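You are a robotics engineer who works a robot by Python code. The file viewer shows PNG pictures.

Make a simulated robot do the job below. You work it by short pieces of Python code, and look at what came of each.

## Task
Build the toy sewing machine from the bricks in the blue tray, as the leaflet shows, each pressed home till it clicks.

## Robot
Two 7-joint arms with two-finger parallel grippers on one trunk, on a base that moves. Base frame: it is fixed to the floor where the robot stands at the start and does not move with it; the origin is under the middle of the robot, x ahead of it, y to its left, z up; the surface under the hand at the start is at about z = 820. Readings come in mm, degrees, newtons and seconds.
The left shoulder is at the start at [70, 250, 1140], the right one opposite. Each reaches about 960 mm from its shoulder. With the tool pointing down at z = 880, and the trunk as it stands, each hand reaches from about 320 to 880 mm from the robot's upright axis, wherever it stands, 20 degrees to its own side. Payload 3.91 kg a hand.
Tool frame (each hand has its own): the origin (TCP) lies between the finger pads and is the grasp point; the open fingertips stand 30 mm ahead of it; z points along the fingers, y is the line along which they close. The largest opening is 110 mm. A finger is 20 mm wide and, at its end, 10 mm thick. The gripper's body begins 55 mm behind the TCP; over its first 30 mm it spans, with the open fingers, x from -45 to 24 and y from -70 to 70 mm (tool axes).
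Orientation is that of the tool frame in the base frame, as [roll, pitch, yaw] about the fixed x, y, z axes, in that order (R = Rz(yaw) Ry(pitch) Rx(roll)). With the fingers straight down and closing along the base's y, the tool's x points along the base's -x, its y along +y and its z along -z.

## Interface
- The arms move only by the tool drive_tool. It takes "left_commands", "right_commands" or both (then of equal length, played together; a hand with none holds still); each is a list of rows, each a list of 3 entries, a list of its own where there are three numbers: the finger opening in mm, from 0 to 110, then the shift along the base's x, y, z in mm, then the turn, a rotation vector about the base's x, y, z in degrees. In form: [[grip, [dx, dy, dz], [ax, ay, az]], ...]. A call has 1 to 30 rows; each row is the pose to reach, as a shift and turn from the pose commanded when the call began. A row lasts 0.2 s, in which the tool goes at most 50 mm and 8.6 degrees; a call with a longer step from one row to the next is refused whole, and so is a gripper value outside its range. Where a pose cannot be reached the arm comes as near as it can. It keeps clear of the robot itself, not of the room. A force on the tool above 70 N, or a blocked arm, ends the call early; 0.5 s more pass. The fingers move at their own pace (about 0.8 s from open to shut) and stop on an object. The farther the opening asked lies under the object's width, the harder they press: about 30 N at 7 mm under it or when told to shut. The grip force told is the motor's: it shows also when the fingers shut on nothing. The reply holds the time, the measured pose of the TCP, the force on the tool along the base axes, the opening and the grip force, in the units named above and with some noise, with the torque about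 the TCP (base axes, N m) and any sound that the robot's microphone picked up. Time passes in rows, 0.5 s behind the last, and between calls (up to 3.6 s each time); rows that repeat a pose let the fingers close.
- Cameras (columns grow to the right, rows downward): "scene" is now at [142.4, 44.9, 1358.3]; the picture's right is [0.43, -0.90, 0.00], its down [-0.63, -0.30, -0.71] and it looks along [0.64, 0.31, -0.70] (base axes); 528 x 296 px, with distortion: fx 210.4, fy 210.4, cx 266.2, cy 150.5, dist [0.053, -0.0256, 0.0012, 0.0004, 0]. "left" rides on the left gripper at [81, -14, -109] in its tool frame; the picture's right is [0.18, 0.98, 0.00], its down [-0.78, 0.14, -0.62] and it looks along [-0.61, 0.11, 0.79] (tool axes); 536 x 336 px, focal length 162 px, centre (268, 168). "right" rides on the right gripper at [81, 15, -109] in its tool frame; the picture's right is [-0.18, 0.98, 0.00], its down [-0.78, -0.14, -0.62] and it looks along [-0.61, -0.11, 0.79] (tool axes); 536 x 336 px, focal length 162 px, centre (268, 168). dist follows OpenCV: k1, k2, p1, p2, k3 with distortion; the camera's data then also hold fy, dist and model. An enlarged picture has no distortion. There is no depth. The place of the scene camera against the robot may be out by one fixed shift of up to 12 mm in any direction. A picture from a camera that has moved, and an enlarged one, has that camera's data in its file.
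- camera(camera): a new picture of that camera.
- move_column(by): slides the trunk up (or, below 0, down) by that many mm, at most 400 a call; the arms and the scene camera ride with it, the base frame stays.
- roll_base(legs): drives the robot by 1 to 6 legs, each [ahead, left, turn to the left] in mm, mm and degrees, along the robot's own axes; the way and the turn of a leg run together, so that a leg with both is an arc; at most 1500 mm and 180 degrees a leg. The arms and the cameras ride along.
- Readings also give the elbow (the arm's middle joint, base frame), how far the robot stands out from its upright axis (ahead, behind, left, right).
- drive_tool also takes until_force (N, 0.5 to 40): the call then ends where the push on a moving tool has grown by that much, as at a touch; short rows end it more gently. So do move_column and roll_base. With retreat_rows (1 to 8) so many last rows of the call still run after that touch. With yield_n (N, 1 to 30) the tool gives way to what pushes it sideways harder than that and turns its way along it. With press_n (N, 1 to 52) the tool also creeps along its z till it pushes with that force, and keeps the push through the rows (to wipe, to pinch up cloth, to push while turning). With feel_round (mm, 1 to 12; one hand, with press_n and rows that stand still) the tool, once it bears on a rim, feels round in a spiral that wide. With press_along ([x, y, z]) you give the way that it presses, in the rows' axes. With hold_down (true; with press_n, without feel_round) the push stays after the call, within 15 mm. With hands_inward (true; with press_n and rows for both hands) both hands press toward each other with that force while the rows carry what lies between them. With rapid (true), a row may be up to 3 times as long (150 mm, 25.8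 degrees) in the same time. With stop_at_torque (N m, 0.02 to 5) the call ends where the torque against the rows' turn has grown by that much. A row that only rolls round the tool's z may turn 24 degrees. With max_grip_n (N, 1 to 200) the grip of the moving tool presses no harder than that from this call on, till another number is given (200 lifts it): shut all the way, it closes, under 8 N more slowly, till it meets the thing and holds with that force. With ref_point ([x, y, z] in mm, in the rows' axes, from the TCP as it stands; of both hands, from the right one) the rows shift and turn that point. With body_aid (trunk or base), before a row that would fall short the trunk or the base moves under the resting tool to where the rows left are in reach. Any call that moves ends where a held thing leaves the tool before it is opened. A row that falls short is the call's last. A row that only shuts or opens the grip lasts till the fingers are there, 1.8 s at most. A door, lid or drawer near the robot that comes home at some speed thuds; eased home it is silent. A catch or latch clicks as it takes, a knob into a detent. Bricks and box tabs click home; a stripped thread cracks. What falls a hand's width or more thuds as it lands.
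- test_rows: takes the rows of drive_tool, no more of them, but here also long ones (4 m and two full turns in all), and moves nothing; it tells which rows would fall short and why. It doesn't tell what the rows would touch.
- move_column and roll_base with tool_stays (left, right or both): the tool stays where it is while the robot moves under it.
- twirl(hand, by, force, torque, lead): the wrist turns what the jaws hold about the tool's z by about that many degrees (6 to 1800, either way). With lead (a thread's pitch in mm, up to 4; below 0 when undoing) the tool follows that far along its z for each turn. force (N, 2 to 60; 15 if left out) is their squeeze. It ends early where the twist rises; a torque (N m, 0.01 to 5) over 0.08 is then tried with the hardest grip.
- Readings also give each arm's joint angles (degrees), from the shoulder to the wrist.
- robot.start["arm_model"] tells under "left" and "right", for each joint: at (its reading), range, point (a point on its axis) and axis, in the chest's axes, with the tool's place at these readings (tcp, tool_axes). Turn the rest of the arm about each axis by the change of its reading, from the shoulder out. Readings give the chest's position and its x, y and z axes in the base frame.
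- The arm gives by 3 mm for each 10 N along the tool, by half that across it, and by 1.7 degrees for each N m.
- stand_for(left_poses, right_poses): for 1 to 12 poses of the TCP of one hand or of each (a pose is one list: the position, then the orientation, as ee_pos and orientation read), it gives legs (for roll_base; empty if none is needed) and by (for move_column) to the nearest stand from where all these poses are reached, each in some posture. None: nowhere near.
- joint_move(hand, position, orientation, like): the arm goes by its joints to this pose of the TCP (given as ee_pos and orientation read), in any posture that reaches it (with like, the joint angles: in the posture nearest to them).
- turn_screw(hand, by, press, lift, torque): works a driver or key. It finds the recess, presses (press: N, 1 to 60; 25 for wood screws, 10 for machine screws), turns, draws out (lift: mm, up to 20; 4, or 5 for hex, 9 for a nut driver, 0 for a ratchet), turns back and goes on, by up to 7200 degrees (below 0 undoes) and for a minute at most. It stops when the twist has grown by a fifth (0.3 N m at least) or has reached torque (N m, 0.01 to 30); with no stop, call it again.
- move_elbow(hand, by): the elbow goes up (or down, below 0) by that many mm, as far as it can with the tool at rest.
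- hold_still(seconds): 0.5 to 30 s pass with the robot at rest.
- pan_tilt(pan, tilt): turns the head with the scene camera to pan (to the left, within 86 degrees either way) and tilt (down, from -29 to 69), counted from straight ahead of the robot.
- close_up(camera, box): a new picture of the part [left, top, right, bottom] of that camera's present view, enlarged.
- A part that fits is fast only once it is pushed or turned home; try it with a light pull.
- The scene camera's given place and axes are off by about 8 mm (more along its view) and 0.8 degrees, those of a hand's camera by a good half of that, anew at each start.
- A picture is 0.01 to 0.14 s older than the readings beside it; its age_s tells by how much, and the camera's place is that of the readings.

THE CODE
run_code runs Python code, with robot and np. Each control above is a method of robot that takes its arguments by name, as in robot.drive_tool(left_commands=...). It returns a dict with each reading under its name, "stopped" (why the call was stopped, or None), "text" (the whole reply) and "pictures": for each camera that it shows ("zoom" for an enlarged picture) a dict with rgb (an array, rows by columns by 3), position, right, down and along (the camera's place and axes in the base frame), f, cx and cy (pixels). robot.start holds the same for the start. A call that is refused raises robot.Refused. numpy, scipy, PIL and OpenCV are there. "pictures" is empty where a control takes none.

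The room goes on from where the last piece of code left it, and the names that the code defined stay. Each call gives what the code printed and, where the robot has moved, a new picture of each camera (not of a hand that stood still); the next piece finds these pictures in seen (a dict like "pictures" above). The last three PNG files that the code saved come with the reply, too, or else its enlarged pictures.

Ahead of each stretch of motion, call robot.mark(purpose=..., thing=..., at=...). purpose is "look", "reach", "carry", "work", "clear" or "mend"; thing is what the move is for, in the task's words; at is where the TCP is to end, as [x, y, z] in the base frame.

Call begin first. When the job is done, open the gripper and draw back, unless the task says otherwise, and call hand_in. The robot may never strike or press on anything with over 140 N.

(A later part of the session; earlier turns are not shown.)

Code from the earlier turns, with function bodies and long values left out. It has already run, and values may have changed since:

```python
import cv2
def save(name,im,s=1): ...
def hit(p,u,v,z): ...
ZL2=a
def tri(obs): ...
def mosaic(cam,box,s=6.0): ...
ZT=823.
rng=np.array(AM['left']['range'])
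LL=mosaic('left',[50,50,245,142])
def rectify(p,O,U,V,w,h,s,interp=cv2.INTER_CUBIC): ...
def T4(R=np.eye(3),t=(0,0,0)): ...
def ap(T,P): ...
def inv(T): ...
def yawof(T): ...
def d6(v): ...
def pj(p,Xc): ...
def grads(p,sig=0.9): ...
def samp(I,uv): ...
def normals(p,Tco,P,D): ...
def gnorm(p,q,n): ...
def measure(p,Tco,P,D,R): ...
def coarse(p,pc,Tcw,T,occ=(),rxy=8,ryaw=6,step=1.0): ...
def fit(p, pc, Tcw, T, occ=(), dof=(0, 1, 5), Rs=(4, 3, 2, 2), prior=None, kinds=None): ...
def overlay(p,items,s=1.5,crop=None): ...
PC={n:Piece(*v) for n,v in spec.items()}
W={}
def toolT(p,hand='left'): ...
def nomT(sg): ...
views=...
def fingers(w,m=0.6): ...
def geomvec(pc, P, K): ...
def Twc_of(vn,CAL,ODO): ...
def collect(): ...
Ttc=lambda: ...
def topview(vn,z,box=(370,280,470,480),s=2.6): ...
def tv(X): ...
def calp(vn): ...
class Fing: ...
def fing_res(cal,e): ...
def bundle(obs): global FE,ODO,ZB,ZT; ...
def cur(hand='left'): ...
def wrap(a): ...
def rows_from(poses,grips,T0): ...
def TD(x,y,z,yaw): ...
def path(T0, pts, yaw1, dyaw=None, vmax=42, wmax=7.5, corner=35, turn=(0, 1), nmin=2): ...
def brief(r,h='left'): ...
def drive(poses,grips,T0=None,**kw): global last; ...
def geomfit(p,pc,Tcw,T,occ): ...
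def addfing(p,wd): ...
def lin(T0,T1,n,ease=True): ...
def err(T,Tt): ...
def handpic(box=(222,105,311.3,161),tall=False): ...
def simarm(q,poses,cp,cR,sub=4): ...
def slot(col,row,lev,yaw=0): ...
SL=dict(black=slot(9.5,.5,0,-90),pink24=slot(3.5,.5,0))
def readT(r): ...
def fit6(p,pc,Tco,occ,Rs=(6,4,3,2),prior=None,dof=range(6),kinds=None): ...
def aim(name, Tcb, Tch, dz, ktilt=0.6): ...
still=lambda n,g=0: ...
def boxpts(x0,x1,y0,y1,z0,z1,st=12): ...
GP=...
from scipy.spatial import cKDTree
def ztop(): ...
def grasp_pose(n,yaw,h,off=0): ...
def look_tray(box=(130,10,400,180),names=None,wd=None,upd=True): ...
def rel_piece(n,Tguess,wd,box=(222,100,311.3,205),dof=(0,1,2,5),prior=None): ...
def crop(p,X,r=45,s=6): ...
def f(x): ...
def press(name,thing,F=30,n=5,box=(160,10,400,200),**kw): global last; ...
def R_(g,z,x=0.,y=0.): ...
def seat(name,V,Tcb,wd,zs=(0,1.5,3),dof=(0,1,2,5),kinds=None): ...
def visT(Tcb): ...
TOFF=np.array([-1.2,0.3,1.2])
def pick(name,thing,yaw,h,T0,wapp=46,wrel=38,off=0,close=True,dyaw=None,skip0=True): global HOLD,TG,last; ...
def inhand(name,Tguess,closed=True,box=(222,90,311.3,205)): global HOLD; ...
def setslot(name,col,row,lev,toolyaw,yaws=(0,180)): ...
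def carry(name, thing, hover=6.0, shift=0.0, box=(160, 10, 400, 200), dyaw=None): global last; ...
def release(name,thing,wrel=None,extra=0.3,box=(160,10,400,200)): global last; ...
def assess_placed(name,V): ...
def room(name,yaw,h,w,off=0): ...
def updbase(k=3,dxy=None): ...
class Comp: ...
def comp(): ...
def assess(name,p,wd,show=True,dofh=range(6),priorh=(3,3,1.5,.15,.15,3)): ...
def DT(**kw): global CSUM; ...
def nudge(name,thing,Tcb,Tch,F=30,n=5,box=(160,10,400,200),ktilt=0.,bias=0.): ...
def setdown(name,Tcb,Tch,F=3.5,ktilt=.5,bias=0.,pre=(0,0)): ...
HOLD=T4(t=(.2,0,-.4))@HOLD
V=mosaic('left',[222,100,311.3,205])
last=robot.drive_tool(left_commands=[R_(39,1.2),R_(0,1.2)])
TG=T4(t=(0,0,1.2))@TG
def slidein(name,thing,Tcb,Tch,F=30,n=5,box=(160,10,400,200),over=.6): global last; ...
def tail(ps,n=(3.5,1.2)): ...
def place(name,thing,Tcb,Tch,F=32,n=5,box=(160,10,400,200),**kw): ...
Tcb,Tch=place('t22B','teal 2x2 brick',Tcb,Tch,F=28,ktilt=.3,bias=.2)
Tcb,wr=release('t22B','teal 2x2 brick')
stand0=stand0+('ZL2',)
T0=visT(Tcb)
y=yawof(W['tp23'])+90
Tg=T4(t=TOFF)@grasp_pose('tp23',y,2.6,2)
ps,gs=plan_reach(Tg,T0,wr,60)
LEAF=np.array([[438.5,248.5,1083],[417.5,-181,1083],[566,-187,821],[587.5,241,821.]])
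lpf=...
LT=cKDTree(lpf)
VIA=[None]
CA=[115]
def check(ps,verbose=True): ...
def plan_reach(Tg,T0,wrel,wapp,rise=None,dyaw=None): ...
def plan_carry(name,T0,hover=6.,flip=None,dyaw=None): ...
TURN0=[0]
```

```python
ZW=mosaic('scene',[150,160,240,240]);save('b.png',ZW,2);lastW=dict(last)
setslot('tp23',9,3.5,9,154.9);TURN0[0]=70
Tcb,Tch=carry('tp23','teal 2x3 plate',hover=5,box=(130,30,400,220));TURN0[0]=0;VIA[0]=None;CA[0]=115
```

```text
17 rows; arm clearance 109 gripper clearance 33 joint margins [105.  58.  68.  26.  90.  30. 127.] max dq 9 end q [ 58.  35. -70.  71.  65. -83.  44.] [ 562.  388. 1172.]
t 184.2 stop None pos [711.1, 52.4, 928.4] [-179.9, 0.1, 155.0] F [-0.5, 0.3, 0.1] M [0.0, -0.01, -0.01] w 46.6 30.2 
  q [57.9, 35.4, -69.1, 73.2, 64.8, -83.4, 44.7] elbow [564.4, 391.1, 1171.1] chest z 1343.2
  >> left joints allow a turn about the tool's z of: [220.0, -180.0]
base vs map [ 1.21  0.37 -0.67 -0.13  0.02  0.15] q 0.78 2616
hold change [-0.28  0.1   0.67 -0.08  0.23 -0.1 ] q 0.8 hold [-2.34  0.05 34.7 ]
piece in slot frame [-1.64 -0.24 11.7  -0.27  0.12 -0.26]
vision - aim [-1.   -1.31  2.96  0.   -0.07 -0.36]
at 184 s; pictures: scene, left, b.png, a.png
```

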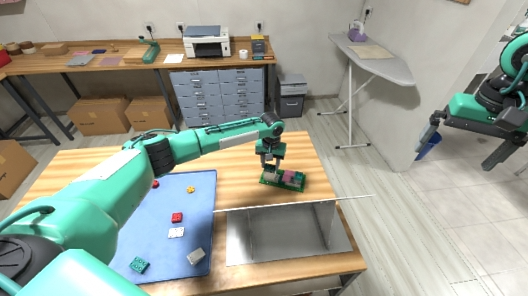

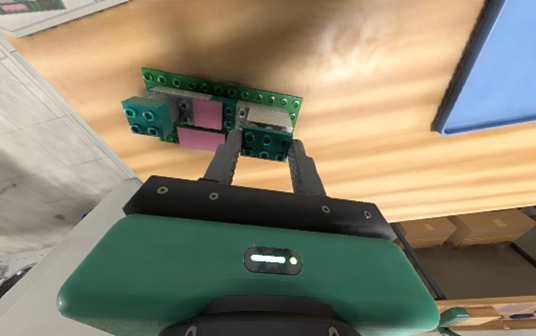

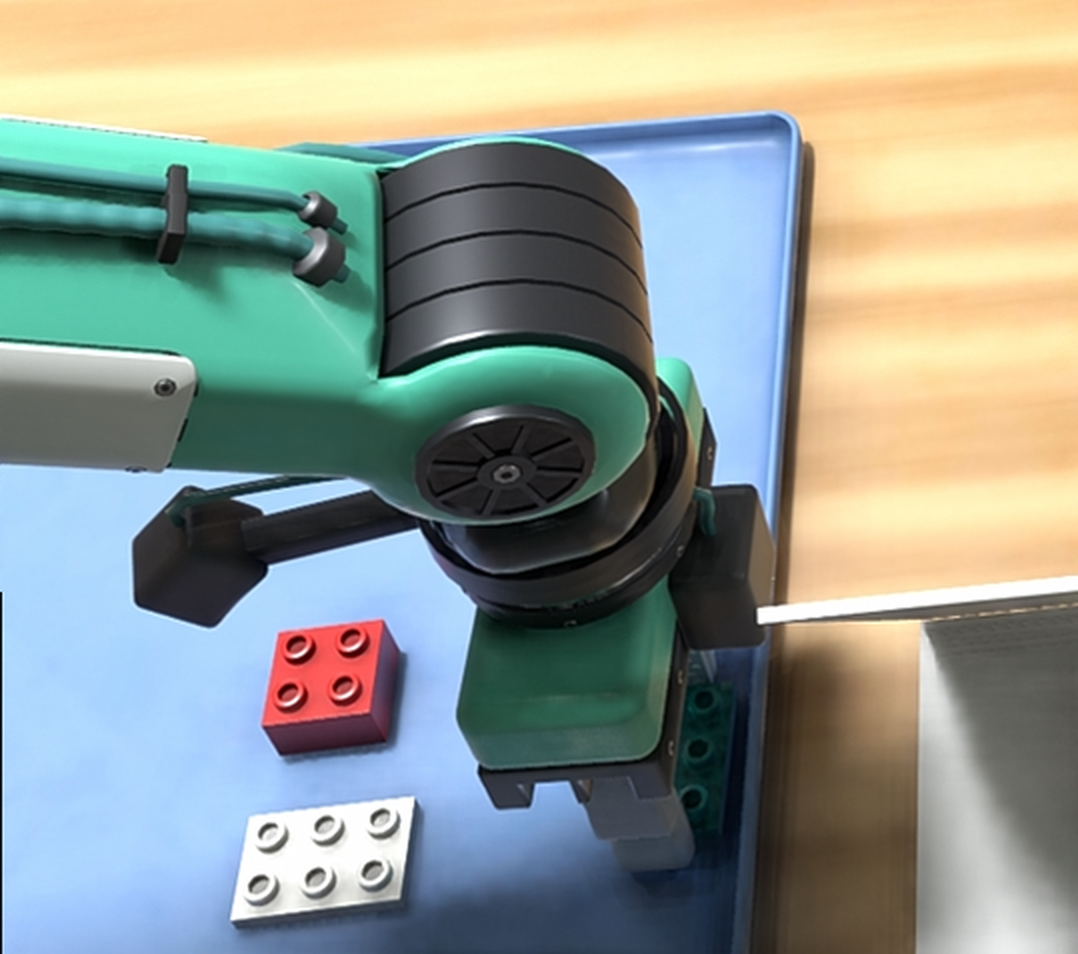

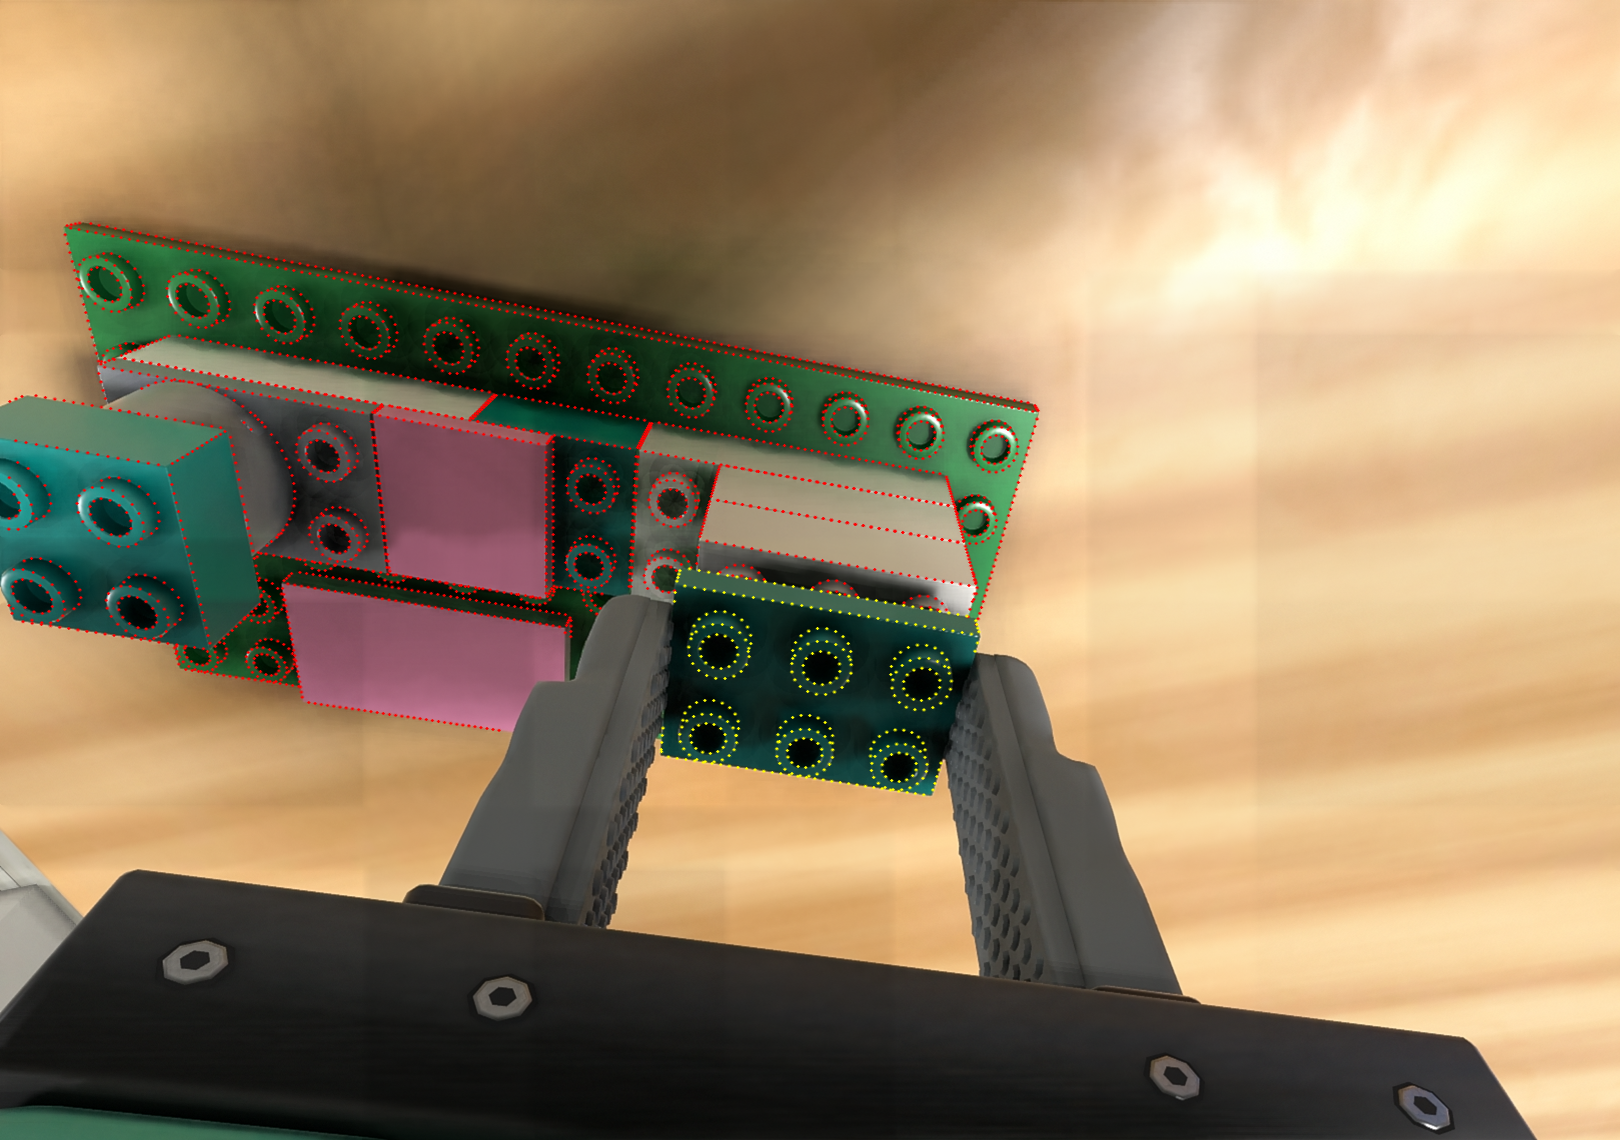

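```python
Tcb,Tch=place('tp23','teal 2x3 plate',Tcb,Tch,F=30,ktilt=.3,pre=(.12,-.06))
```

```text
correction [ 0.63  1.47 -4.9   0.07  0.06  0.26]
t 186.1 stop stopped in row 7 (left hand): the force on the tool changed by as much as was asked; the commanded pose now lies on the row's line, as far along as the tool got pos [712.4, 53.7, 920.9] [179.9, 0.0, 155.4] F [0.6, 0.7, -0.1] M [0.03, 0.02, 0.01] w 46.6 30.0 
  q [57.3, 35.1, -69.1, 72.4, 64.5, -82.7, 44.7] elbow [559.7, 391.0, 1168.2] chest z 1343.1
  >> left joints allow a turn about the tool's z of: [220.0, -180.0]
  >> stopped in row 7 (left hand): the force on the tool changed by as much as was asked; the commanded pose now lies on the row's line, as far along as the tool got
base vs map [ 1.7   0.53  1.2  -0.    0.07  0.32] q 0.77 2116
hold change [-0.26  0.09  0.57 -0.08  0.16 -0.1 ] q 0.82 hold [-2.31  0.04 34.6 ]
piece in slot frame [ 0.04 -0.45  2.31 -0.34  0.01 -0.03]
t 187.5 stop None pos [711.4, 53.2, 915.9] [179.7, 0.2, 155.5] F [-3.0, 6.9, 30.0] M [0.2, 0.11, -0.06] w 47.0 30.0 
  q [57.0, 34.3, -69.0, 70.6, 64.1, -82.1, 43.9] elbow [561.2, 384.9, 1166.2] chest z 1344.1
  >> left joints allow a turn about the tool's z of: [220.0, -180.0]
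  >> heard: click
base vs map [ 0.8   0.3   0.22  0.08 -0.04  0.35] q 0.77 2145
hold change [-0.14  0.12 -0.17 -0.01  0.17 -0.19] q 0.86 hold [-2.19  0.07 33.86]
piece in slot frame [ 0.04 -0.58 -1.05 -0.47  0.    0.14]
at 187 s; pictures: scene, left, a.png
```

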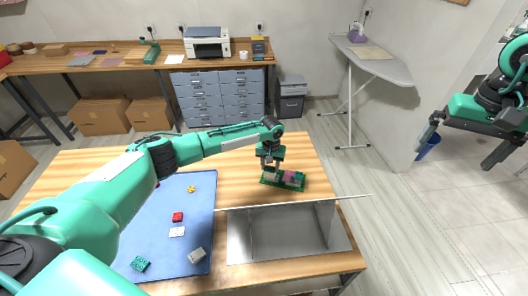

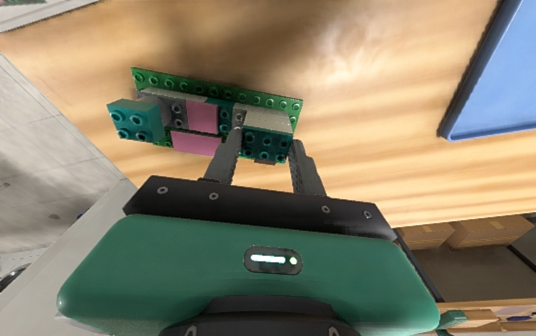

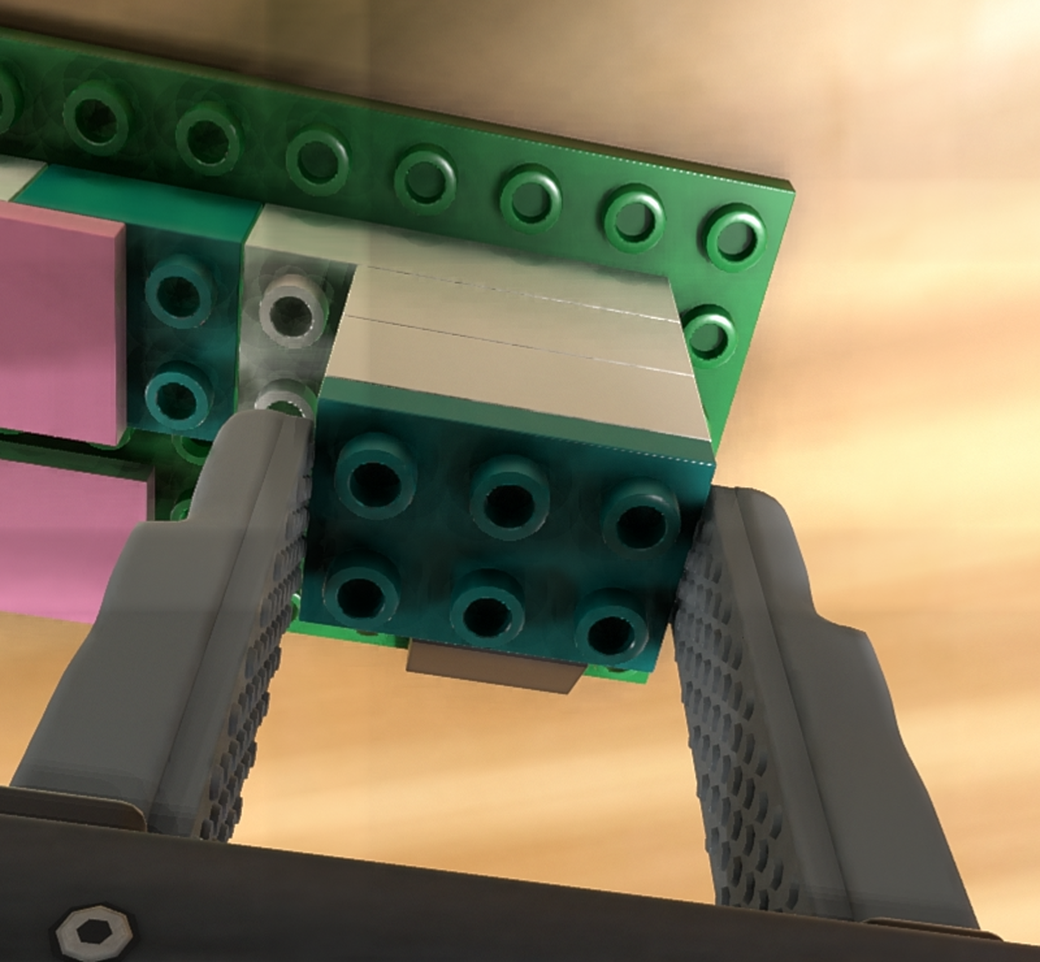

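```python
Tcb,wr=release('tp23','teal 2x3 plate',box=(130,30,400,220));updbase(4)
T0=visT(Tcb)
ims=[]
for P_ in (calp('H1'),calp('ML2'),calp('MS')):
    im=rectify(P_,np.array([640,750,ZT+11.5]),np.array([0,-1.,0]),np.array([-1.,0,0]),85,190,5).copy()
    for x,y,z in ap(W['w210'],PC['w210'].P[PC['w210'].K==2]): cv2.circle(im,(int((750-y)*5),int((640-x)*5)),1,(255,0,0),-1)
    for y in range(670,750,10): cv2.line(im,((750-y)*5,470),((750-y)*5,482),(0,0,0),1);cv2.putText(im,str(y),((750-y)*5-14,496),0,.4,(0,0,0),1)
    ims.append(im)
save('a.png',np.hstack(ims))
y=yawof(W['w210']);room('w210',y,2.4,40,off=8)
for yy,off in((y,8),(y+180,8)):
    Tg=T4(t=TOFF)@grasp_pose('w210',yy,2.4,off);ps,gs=plan_reach(Tg,T0,wr,40);check(ps[1:])
```

```text
t 188.8 stop None pos [710.4, 53.5, 916.3] [179.8, 0.1, 155.5] F [-1.0, 0.8, -0.4] M [0.02, -0.01, 0.0] w 54.9 0.1 
  q [56.8, 34.9, -68.8, 72.2, 63.9, -82.5, 44.7] elbow [558.3, 391.5, 1164.3] chest z 1344.3
  >> left joints allow a turn about the tool's z of: [220.0, -180.0]
base vs map [ 1.23 -0.39  0.51  0.02 -0.02  0.35] q 0.78 3011
tp23 on its seat [ 0.08 -0.38 -0.64  0.    0.    0.12] q 0.85 387
base [704.63  -4.9  818.89] 65.2
w210 -2 room [(np.float64(49.4), 'yelA'), (np.float64(122.4), 'tslope')]
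25 rows; arm clearance 187 gripper clearance 77 joint margins [98. 41. 46. 35. 60. 30.  8.] max dq 14 end q [  33.  100. -101.   94.  104.  -22. -164.] [ 408.  722. 1385.]
20 rows; arm clearance 187 gripper clearance 71 joint margins [ 90.  40.  51.  34.  60.  30. 121.] max dq 9 end q [ 24. 101. -96.  96. 104. -19.  17.] [ 413.  717. 1394.]
at 189 s; pictures: scene, left, a.png
```

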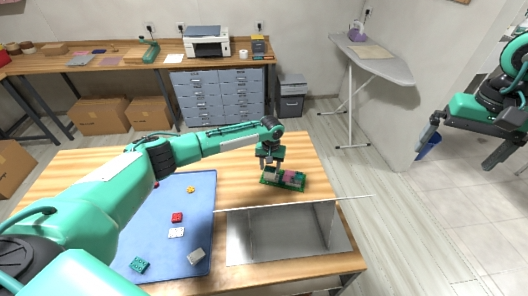

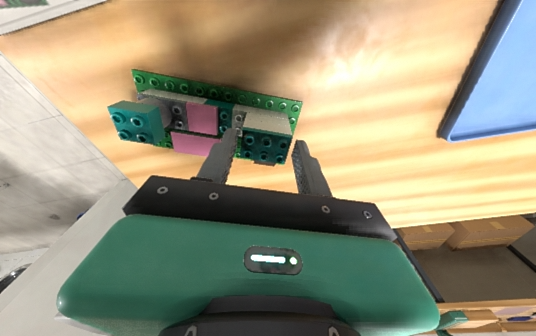

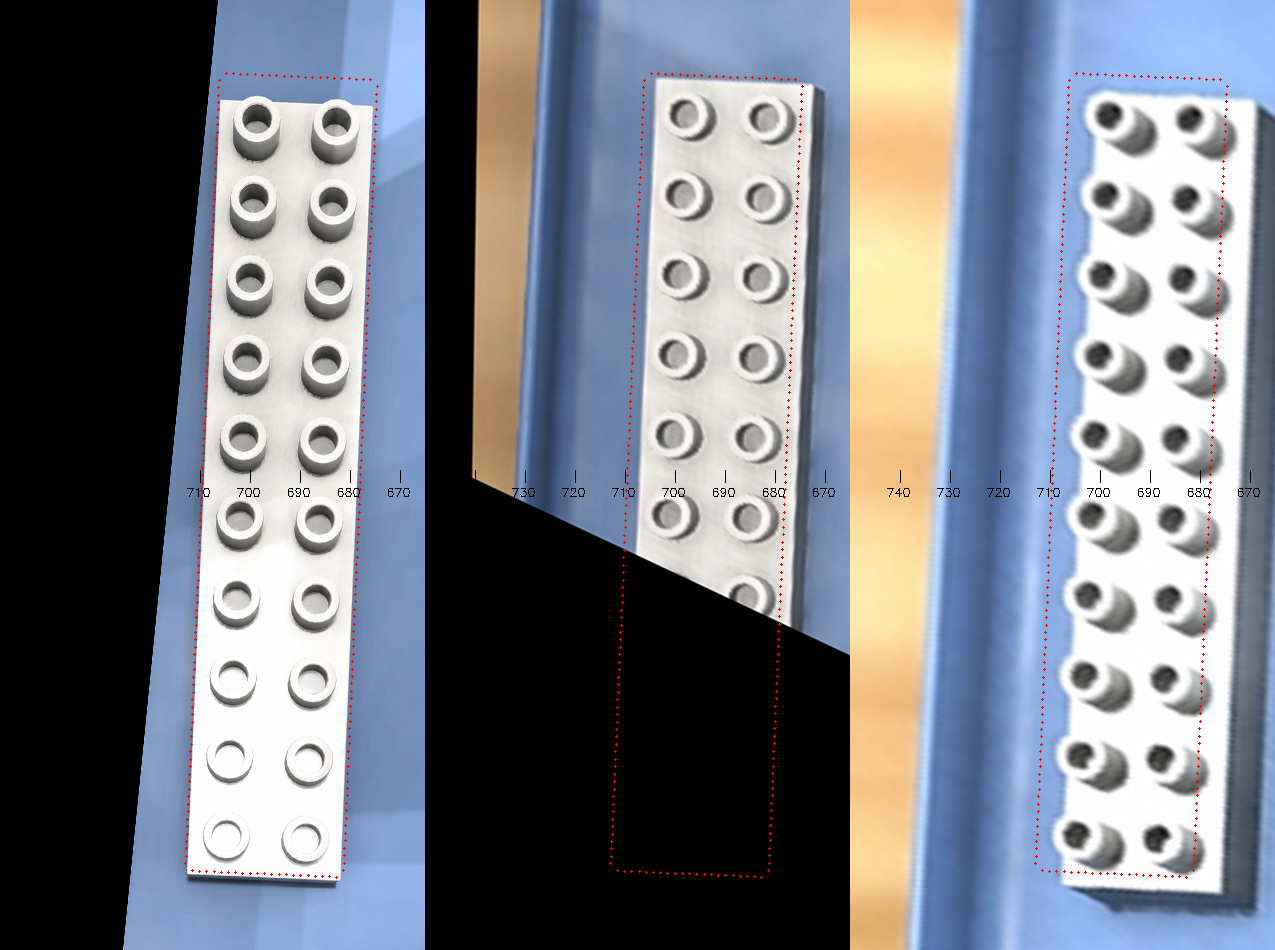

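```python
def fine_grasp(name,thing,h,off,wapp,dy=0.):
    # from a hover in which the piece has been fitted in the tool frame (HOLD)
    global TG,last
    Tp=TG@HOLD;yaw=yawof(TG)+wrap((yawof(Tp)-yawof(TG)+45)%90-45)
    Tg=TD(Tp[0,3],Tp[1,3],Tp[2,3]+h+30,yaw)@T4(t=(off,dy,0));print('step',err(Tg,TG))
    Tm=T4(Tg[:3,:3],[Tg[0,3],Tg[1,3],TG[2,3]-2]);ps=[Tm]+lin(Tm,Tg,2)+[Tg]
    robot.mark(purpose='reach',thing=thing,at=[float(x) for x in Tg[:3,3]])
    drive(ps,[wapp]*3+[0],TG);TG=Tg
    return inhand(name,T4(t=(0,dy,0))@inv(Tg)@Tp,box=BOXH[0])
BOXH=[(222,40,311.3,205)]
_ih=inhand
def inhand(name,Tguess,closed=True,box=None): return _ih(name,Tguess,closed,box or BOXH[0])
T=pick('w210','white 2x10 plate',y+180,17,T0,wapp=39,wrel=wr,off=8,close=False)
```

```text
19 rows; arm clearance 187 gripper clearance 72 joint margins [ 89.  40.  52.  34.  60.  30. 121.] max dq 10 end q [ 24. 102. -95.  97. 104. -20.  17.] [ 407.  719. 1406.]
t 193.1 stop None pos [538.7, 693.8, 869.8] [-179.7, 0.0, 177.6] F [0.1, 0.6, 0.5] M [0.02, -0.01, 0.01] w 39.1 0.0 
  q [23.9, 102.8, -94.7, 97.6, 104.3, -19.5, 16.7] elbow [406.1, 724.2, 1407.2] chest z 1345.3
  >> left joints allow a turn about the tool's z of: [190.0, -200.0]
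reading - aim [ 2.96 -0.53  0.28 -0.3   0.01  0.03]
w210 in tool [-6.87  0.22 45.89] [-179.71   -0.1  -179.73] q 0.74 vs plan [ 1.13  0.22 -1.11]
at 193 s; pictures: scene, left, a.png
```

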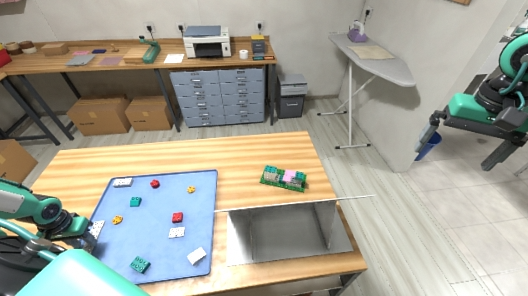

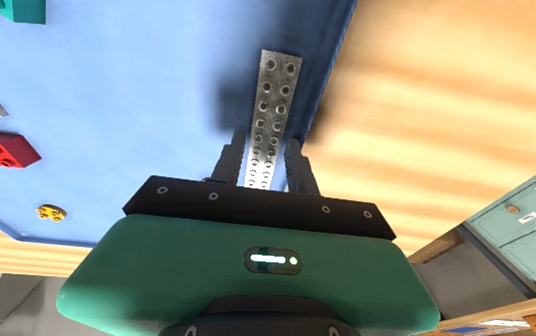

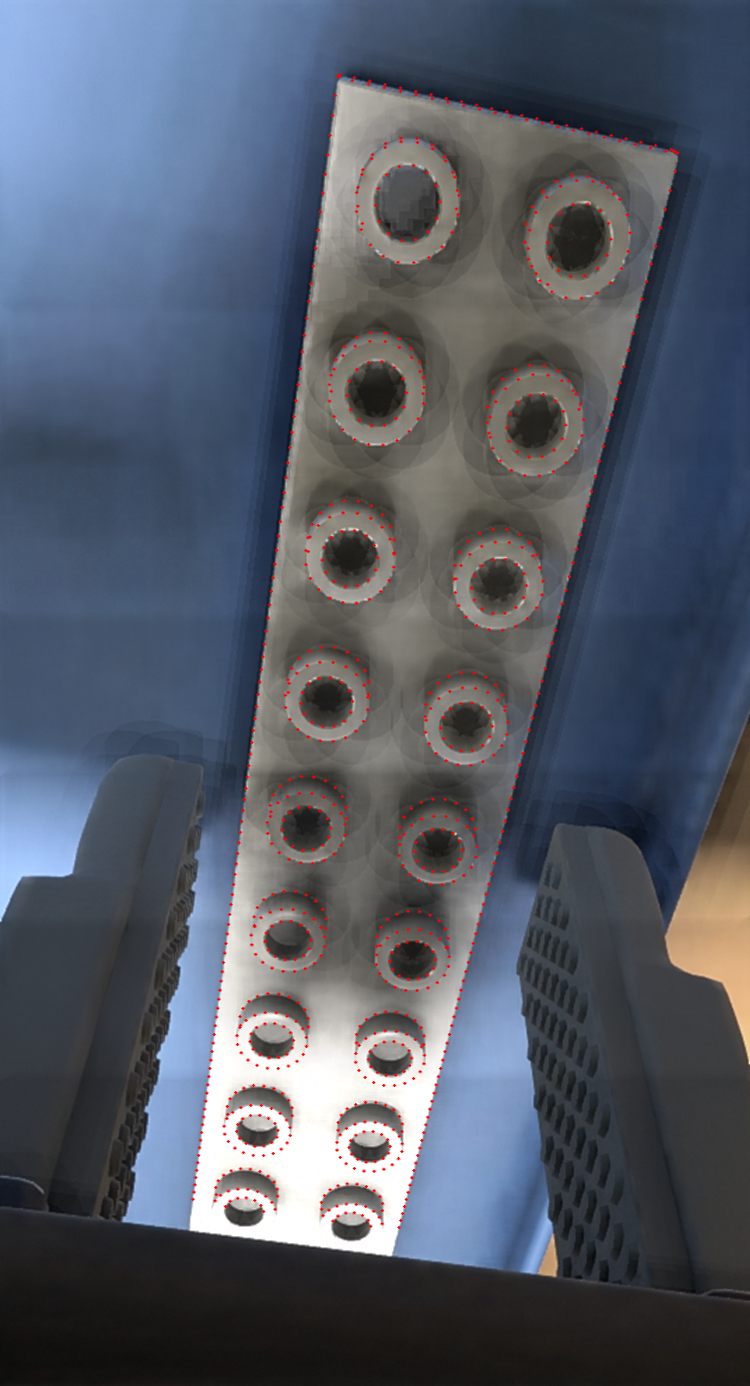

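```python
T=fine_grasp('w210','white 2x10 plate',2.3,7.5,39,dy=-.5)
```

```text
step [ -0.64  -0.22 -13.59  -0.     0.    -0.27]
t 194.4 stop None pos [536.0, 694.3, 857.6] [-179.7, 0.0, 177.6] F [0.0, 0.3, 0.2] M [0.03, -0.04, -0.01] w 31.0 29.7 
  q [23.5, 101.1, -95.3, 96.2, 104.3, -18.7, 16.8] elbow [410.5, 721.7, 1394.3] chest z 1345.3
  >> left joints allow a turn about the tool's z of: [190.0, -200.0]
w210 in tool [-8.17 -0.06 33.84] [-179.77   -0.11 -179.75] q 0.7 vs plan [-0.67 -0.06  1.54]
at 194 s; pictures: scene, left, a.png
```

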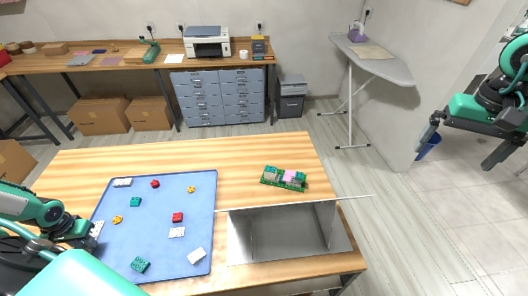

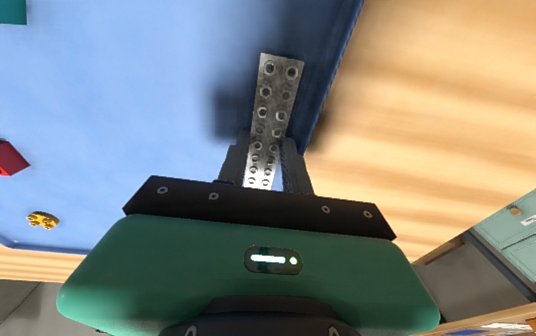

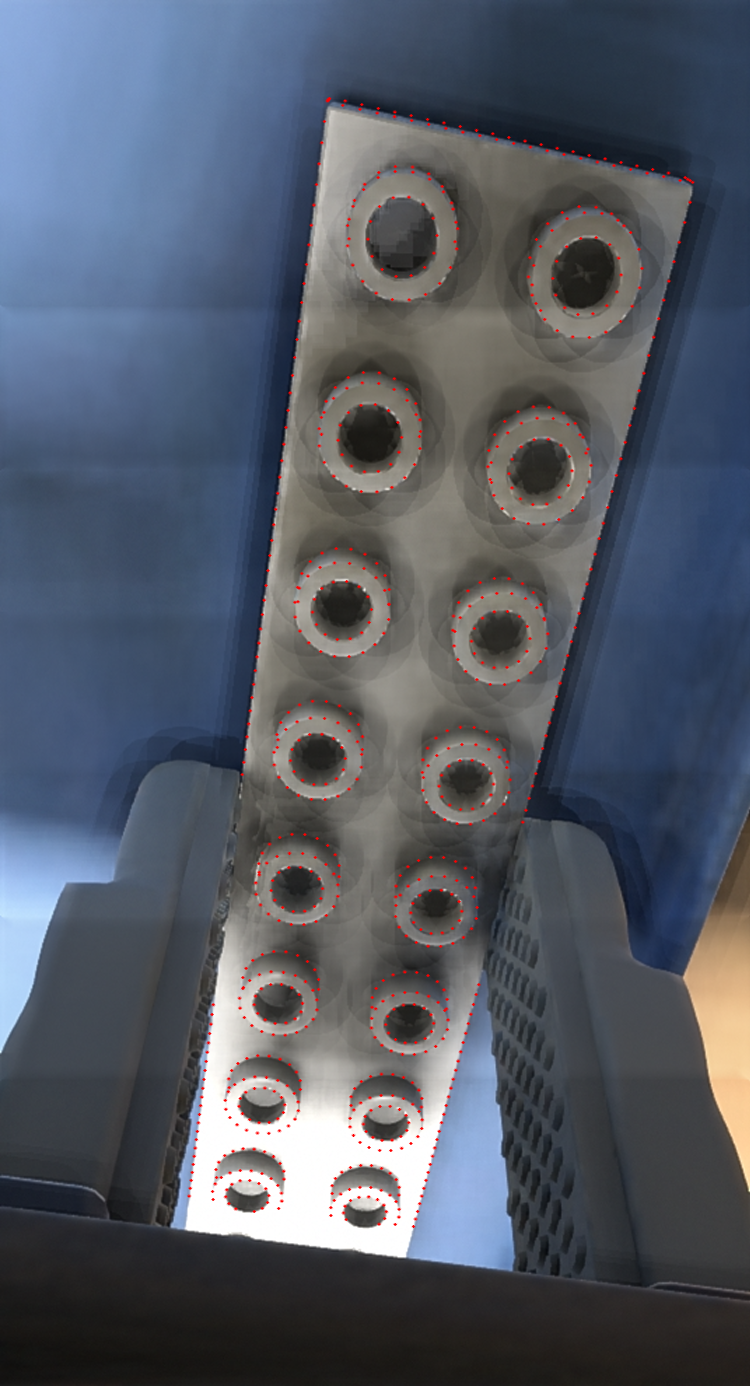

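```python
setslot('w210',5.5,3.5,10,65)
Tcb,Tch=carry('w210','white 2x10 plate',hover=5,box=(160,10,400,200))
```

```text
23 rows; arm clearance 171 gripper clearance 90 joint margins [ 89.  40.  53.  33.  61.  28. 129.] max dq 8 end q [ 59.  30. -70.  69.  64. -84. -43.] [ 560.  352. 1170.]
t 199.9 stop None pos [697.1, 8.4, 933.7] [-179.7, -0.1, 65.7] F [-0.3, 0.7, 0.7] M [0.01, 0.0, 0.0] w 31.0 29.9 
  q [60.2, 30.3, -71.0, 70.0, 65.1, -84.2, -42.3] elbow [562.4, 353.9, 1176.3] chest z 1343.6
  >> left joints allow a turn about the tool's z of: [130.0, -260.0]
base vs map [ 1.03 -0.99 -0.36  0.06  0.04  0.06] q 0.79 1633
hold change [-0.27  0.01  0.35 -0.03 -0.24  0.  ] q 0.85 hold [-8.44 -0.04 34.18]
piece in slot frame [-1.06  2.   10.56  0.02 -0.07  0.19]
vision - aim [2.29 0.29 1.53 0.16 0.19 0.2 ]
at 200 s; pictures: scene, left, a.png
```

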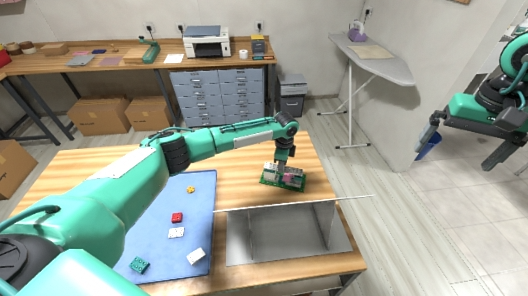

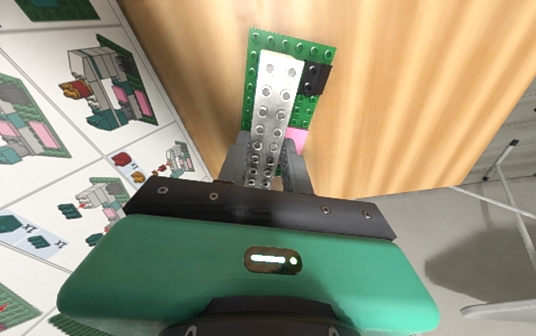

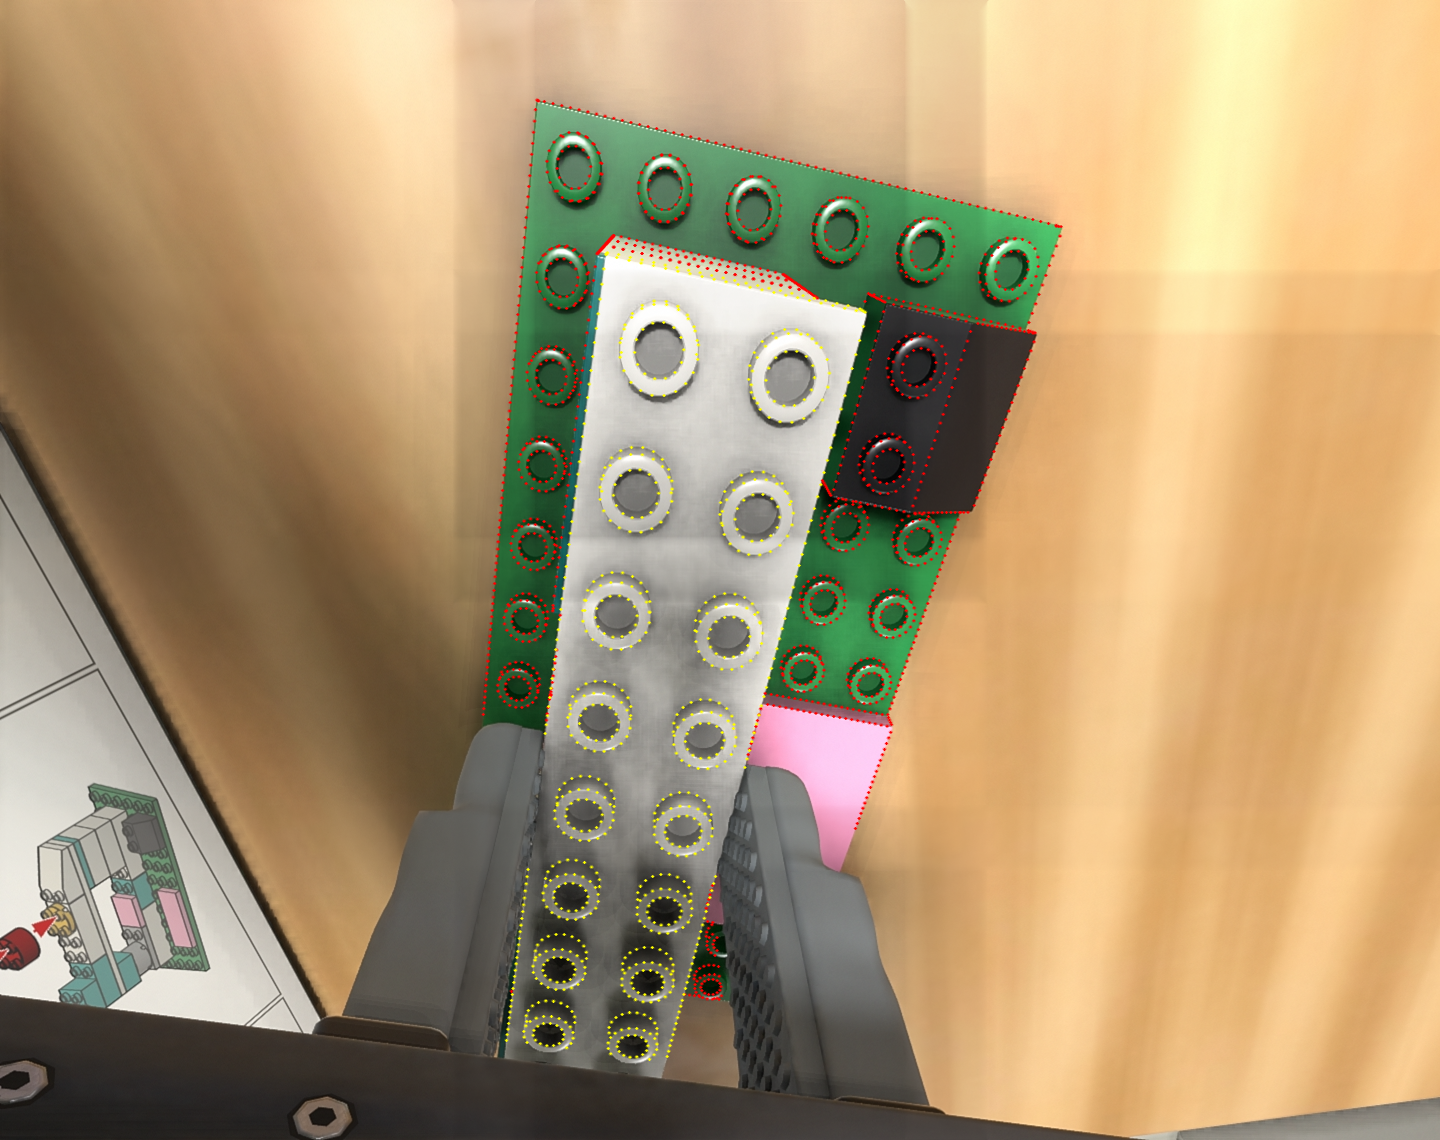

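```python
r=setdown('w210',Tcb,Tch,ktilt=.8)
V=mosaic('left',[160,10,400,200]);Tcb,Tch=assess('w210',V,31,show=True)
E=inv(Tcb@SL['w210'])@Tch;print('ends',ap(E,np.array([[-64.,0,0],[64,0,0]]))-[[-64,0,0],[64,0,0]])
save('b.png',mosaic('scene',[250,150,330,200]),2)
```

```text
correction [-2.24 -0.17 -3.75  0.06 -0.01 -0.19]
t 201.7 stop stopped in row 6 (left hand): the force on the tool changed by as much as was asked; the commanded pose now lies on the row's line, as far along as the tool got pos [694.1, 9.6, 927.2] [-179.6, 0.0, 65.6] F [0.2, -0.5, -0.3] M [-0.02, -0.03, -0.02] w 31.0 29.8 
  q [59.6, 30.3, -71.0, 70.1, 64.8, -83.7, -42.3] elbow [559.1, 357.0, 1171.6] chest z 1343.5
  >> left joints allow a turn about the tool's z of: [130.0, -260.0]
  >> stopped in row 6 (left hand): the force on the tool changed by as much as was asked; the commanded pose now lies on the row's line, as far along as the tool got
base vs map [-0.2  -0.91 -0.39  0.07  0.21  0.05] q 0.78 1578
hold change [-0.27  0.04  0.33 -0.07 -0.27 -0.03] q 0.85 hold [-8.44 -0.02 34.16]
piece in slot frame [-1.21 -0.32  4.07  0.11 -0.14  0.14]
ends [[-1.21 -0.47  3.91]
 [-1.21 -0.17  4.23]]
at 202 s; pictures: scene, left, a.png, b.png
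```

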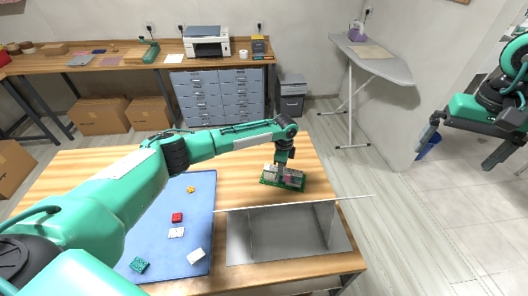

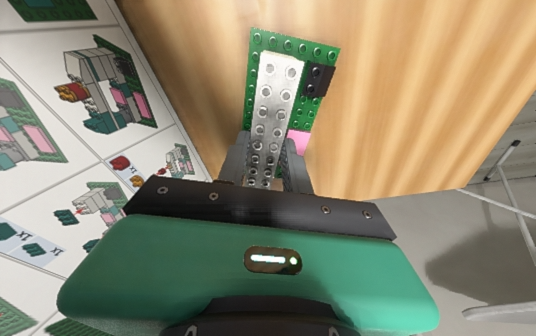

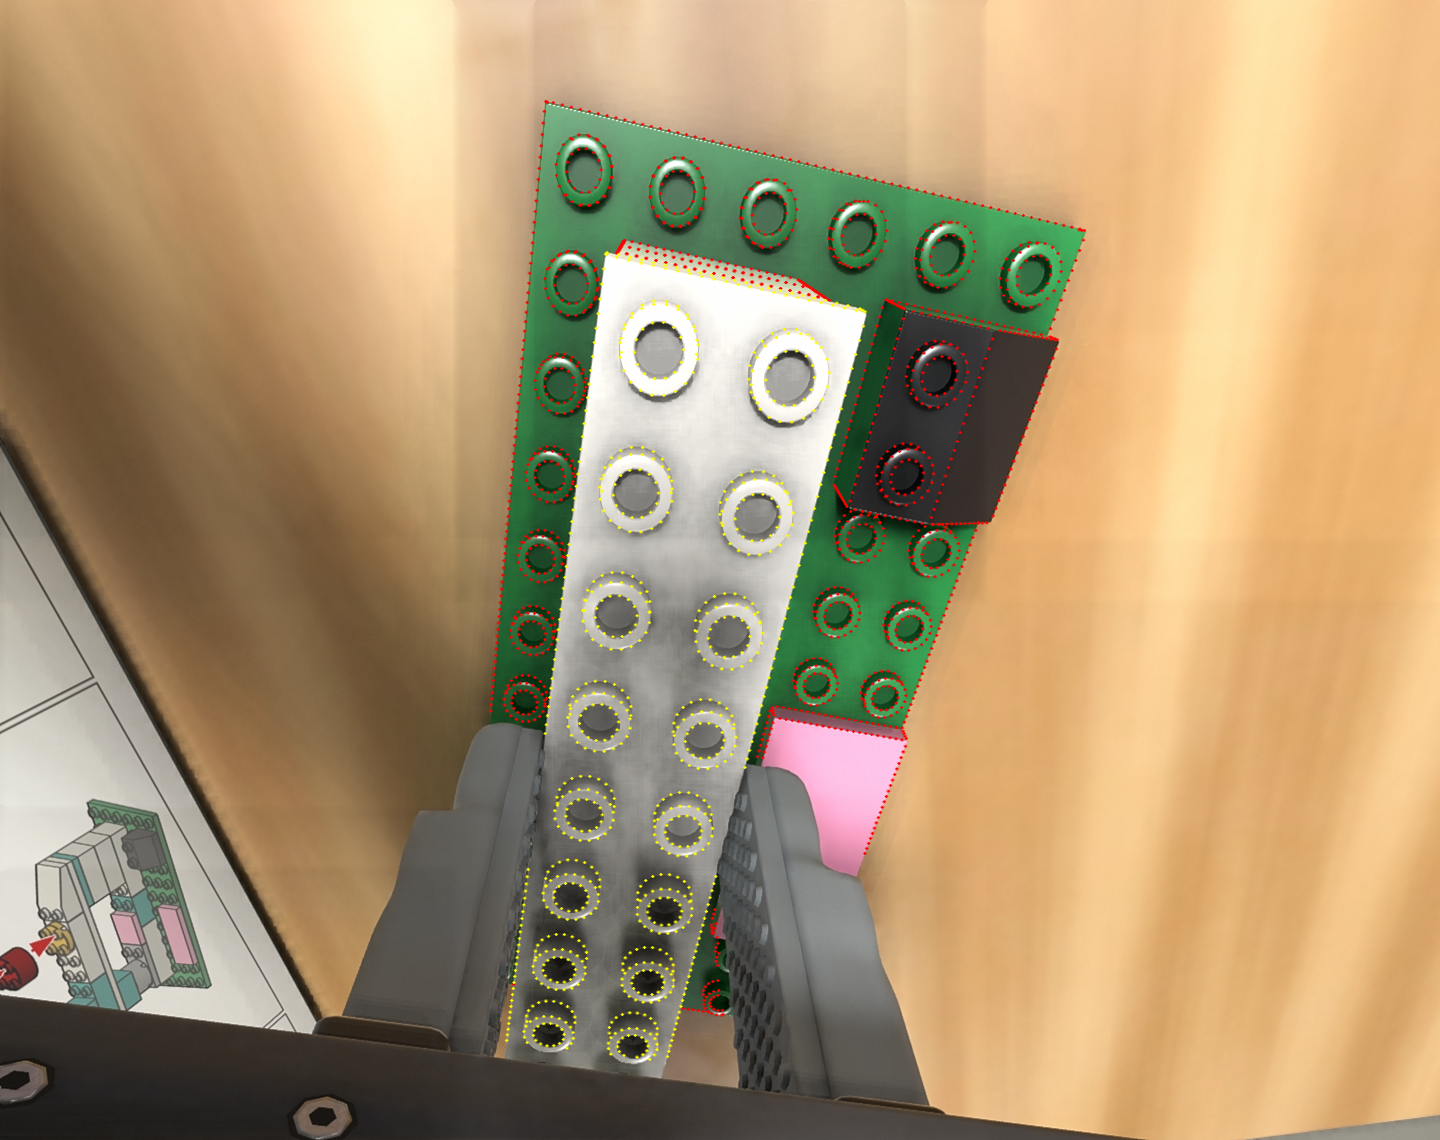

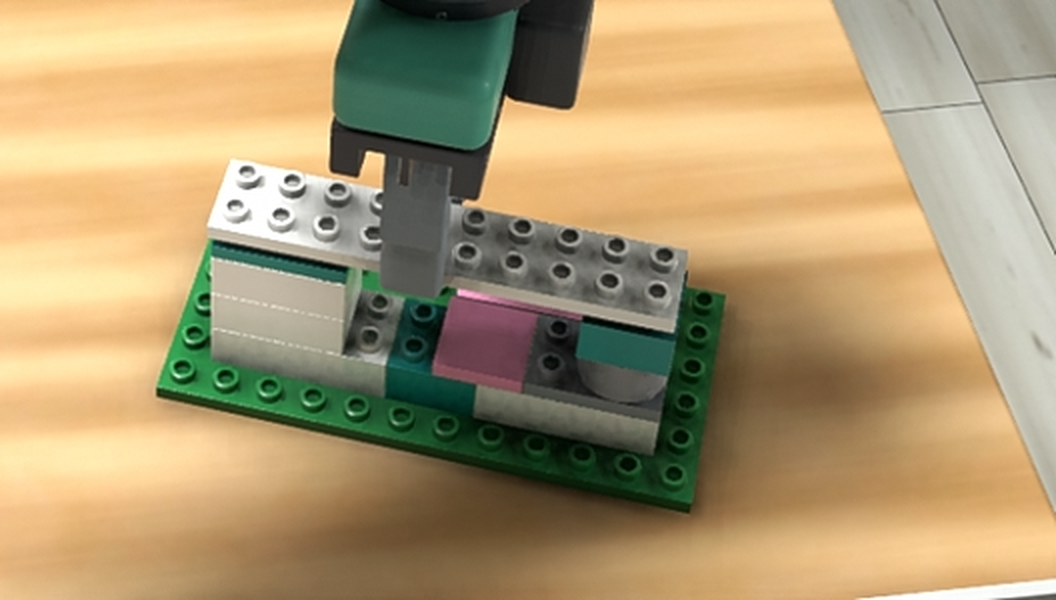

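```python
Tcb,Tch=slidein('w210','white 2x10 plate',Tcb,Tch,F=38,n=6,over=.5)
E=inv(Tcb@SL['w210'])@Tch;print('ends',ap(E,np.array([[-64.,0,0],[64,0,0]]))-[[-64,0,0],[64,0,0]])
save('b.png',mosaic('scene',[250,150,330,200]),2)
```

```text
t 202.6 stop None pos [693.3, 7.5, 926.6] [-179.5, -0.1, 65.3] F [0.9, 0.9, 3.4] M [0.04, -0.01, 0.0] w 31.0 29.8 
  q [59.6, 30.0, -71.1, 69.7, 64.8, -83.6, -42.7] elbow [561.5, 353.3, 1168.2] chest z 1343.6
  >> left joints allow a turn about the tool's z of: [130.0, -260.0]
base vs map [-0.83 -1.64 -0.34  0.23  0.2  -0.12] q 0.78 1673
hold change [-0.28  0.04  0.33 -0.07 -0.31 -0.03] q 0.88 hold [-8.45 -0.02 34.17]
piece in slot frame [-0.08 -0.08  3.39  0.07 -0.22  0.  ]
t 204.2 stop None pos [693.0, 7.3, 920.4] [-179.7, 0.1, 65.1] F [-1.8, 5.8, 36.1] M [0.18, 0.18, -0.02] w 31.1 30.4 
  q [59.2, 29.1, -70.9, 67.8, 64.5, -82.9, -43.9] elbow [559.0, 347.3, 1164.6] chest z 1346.3
  >> left joints allow a turn about the tool's z of: [130.0, -260.0]
  >> heard: click
base vs map [-1.06 -2.02 -0.85 -0.09  0.03 -0.22] q 0.78 1722
hold change [ 0.19 -0.01 -2.19  0.07 -0.08 -0.15] q 0.83 hold [-7.98 -0.07 31.65]
piece in slot frame [-0.26  0.21  0.33 -0.15  0.02  0.03]
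ends [[-0.26  0.18  0.36]
 [-0.26  0.24  0.3 ]]
at 204 s; pictures: scene, left, a.png, b.png
```

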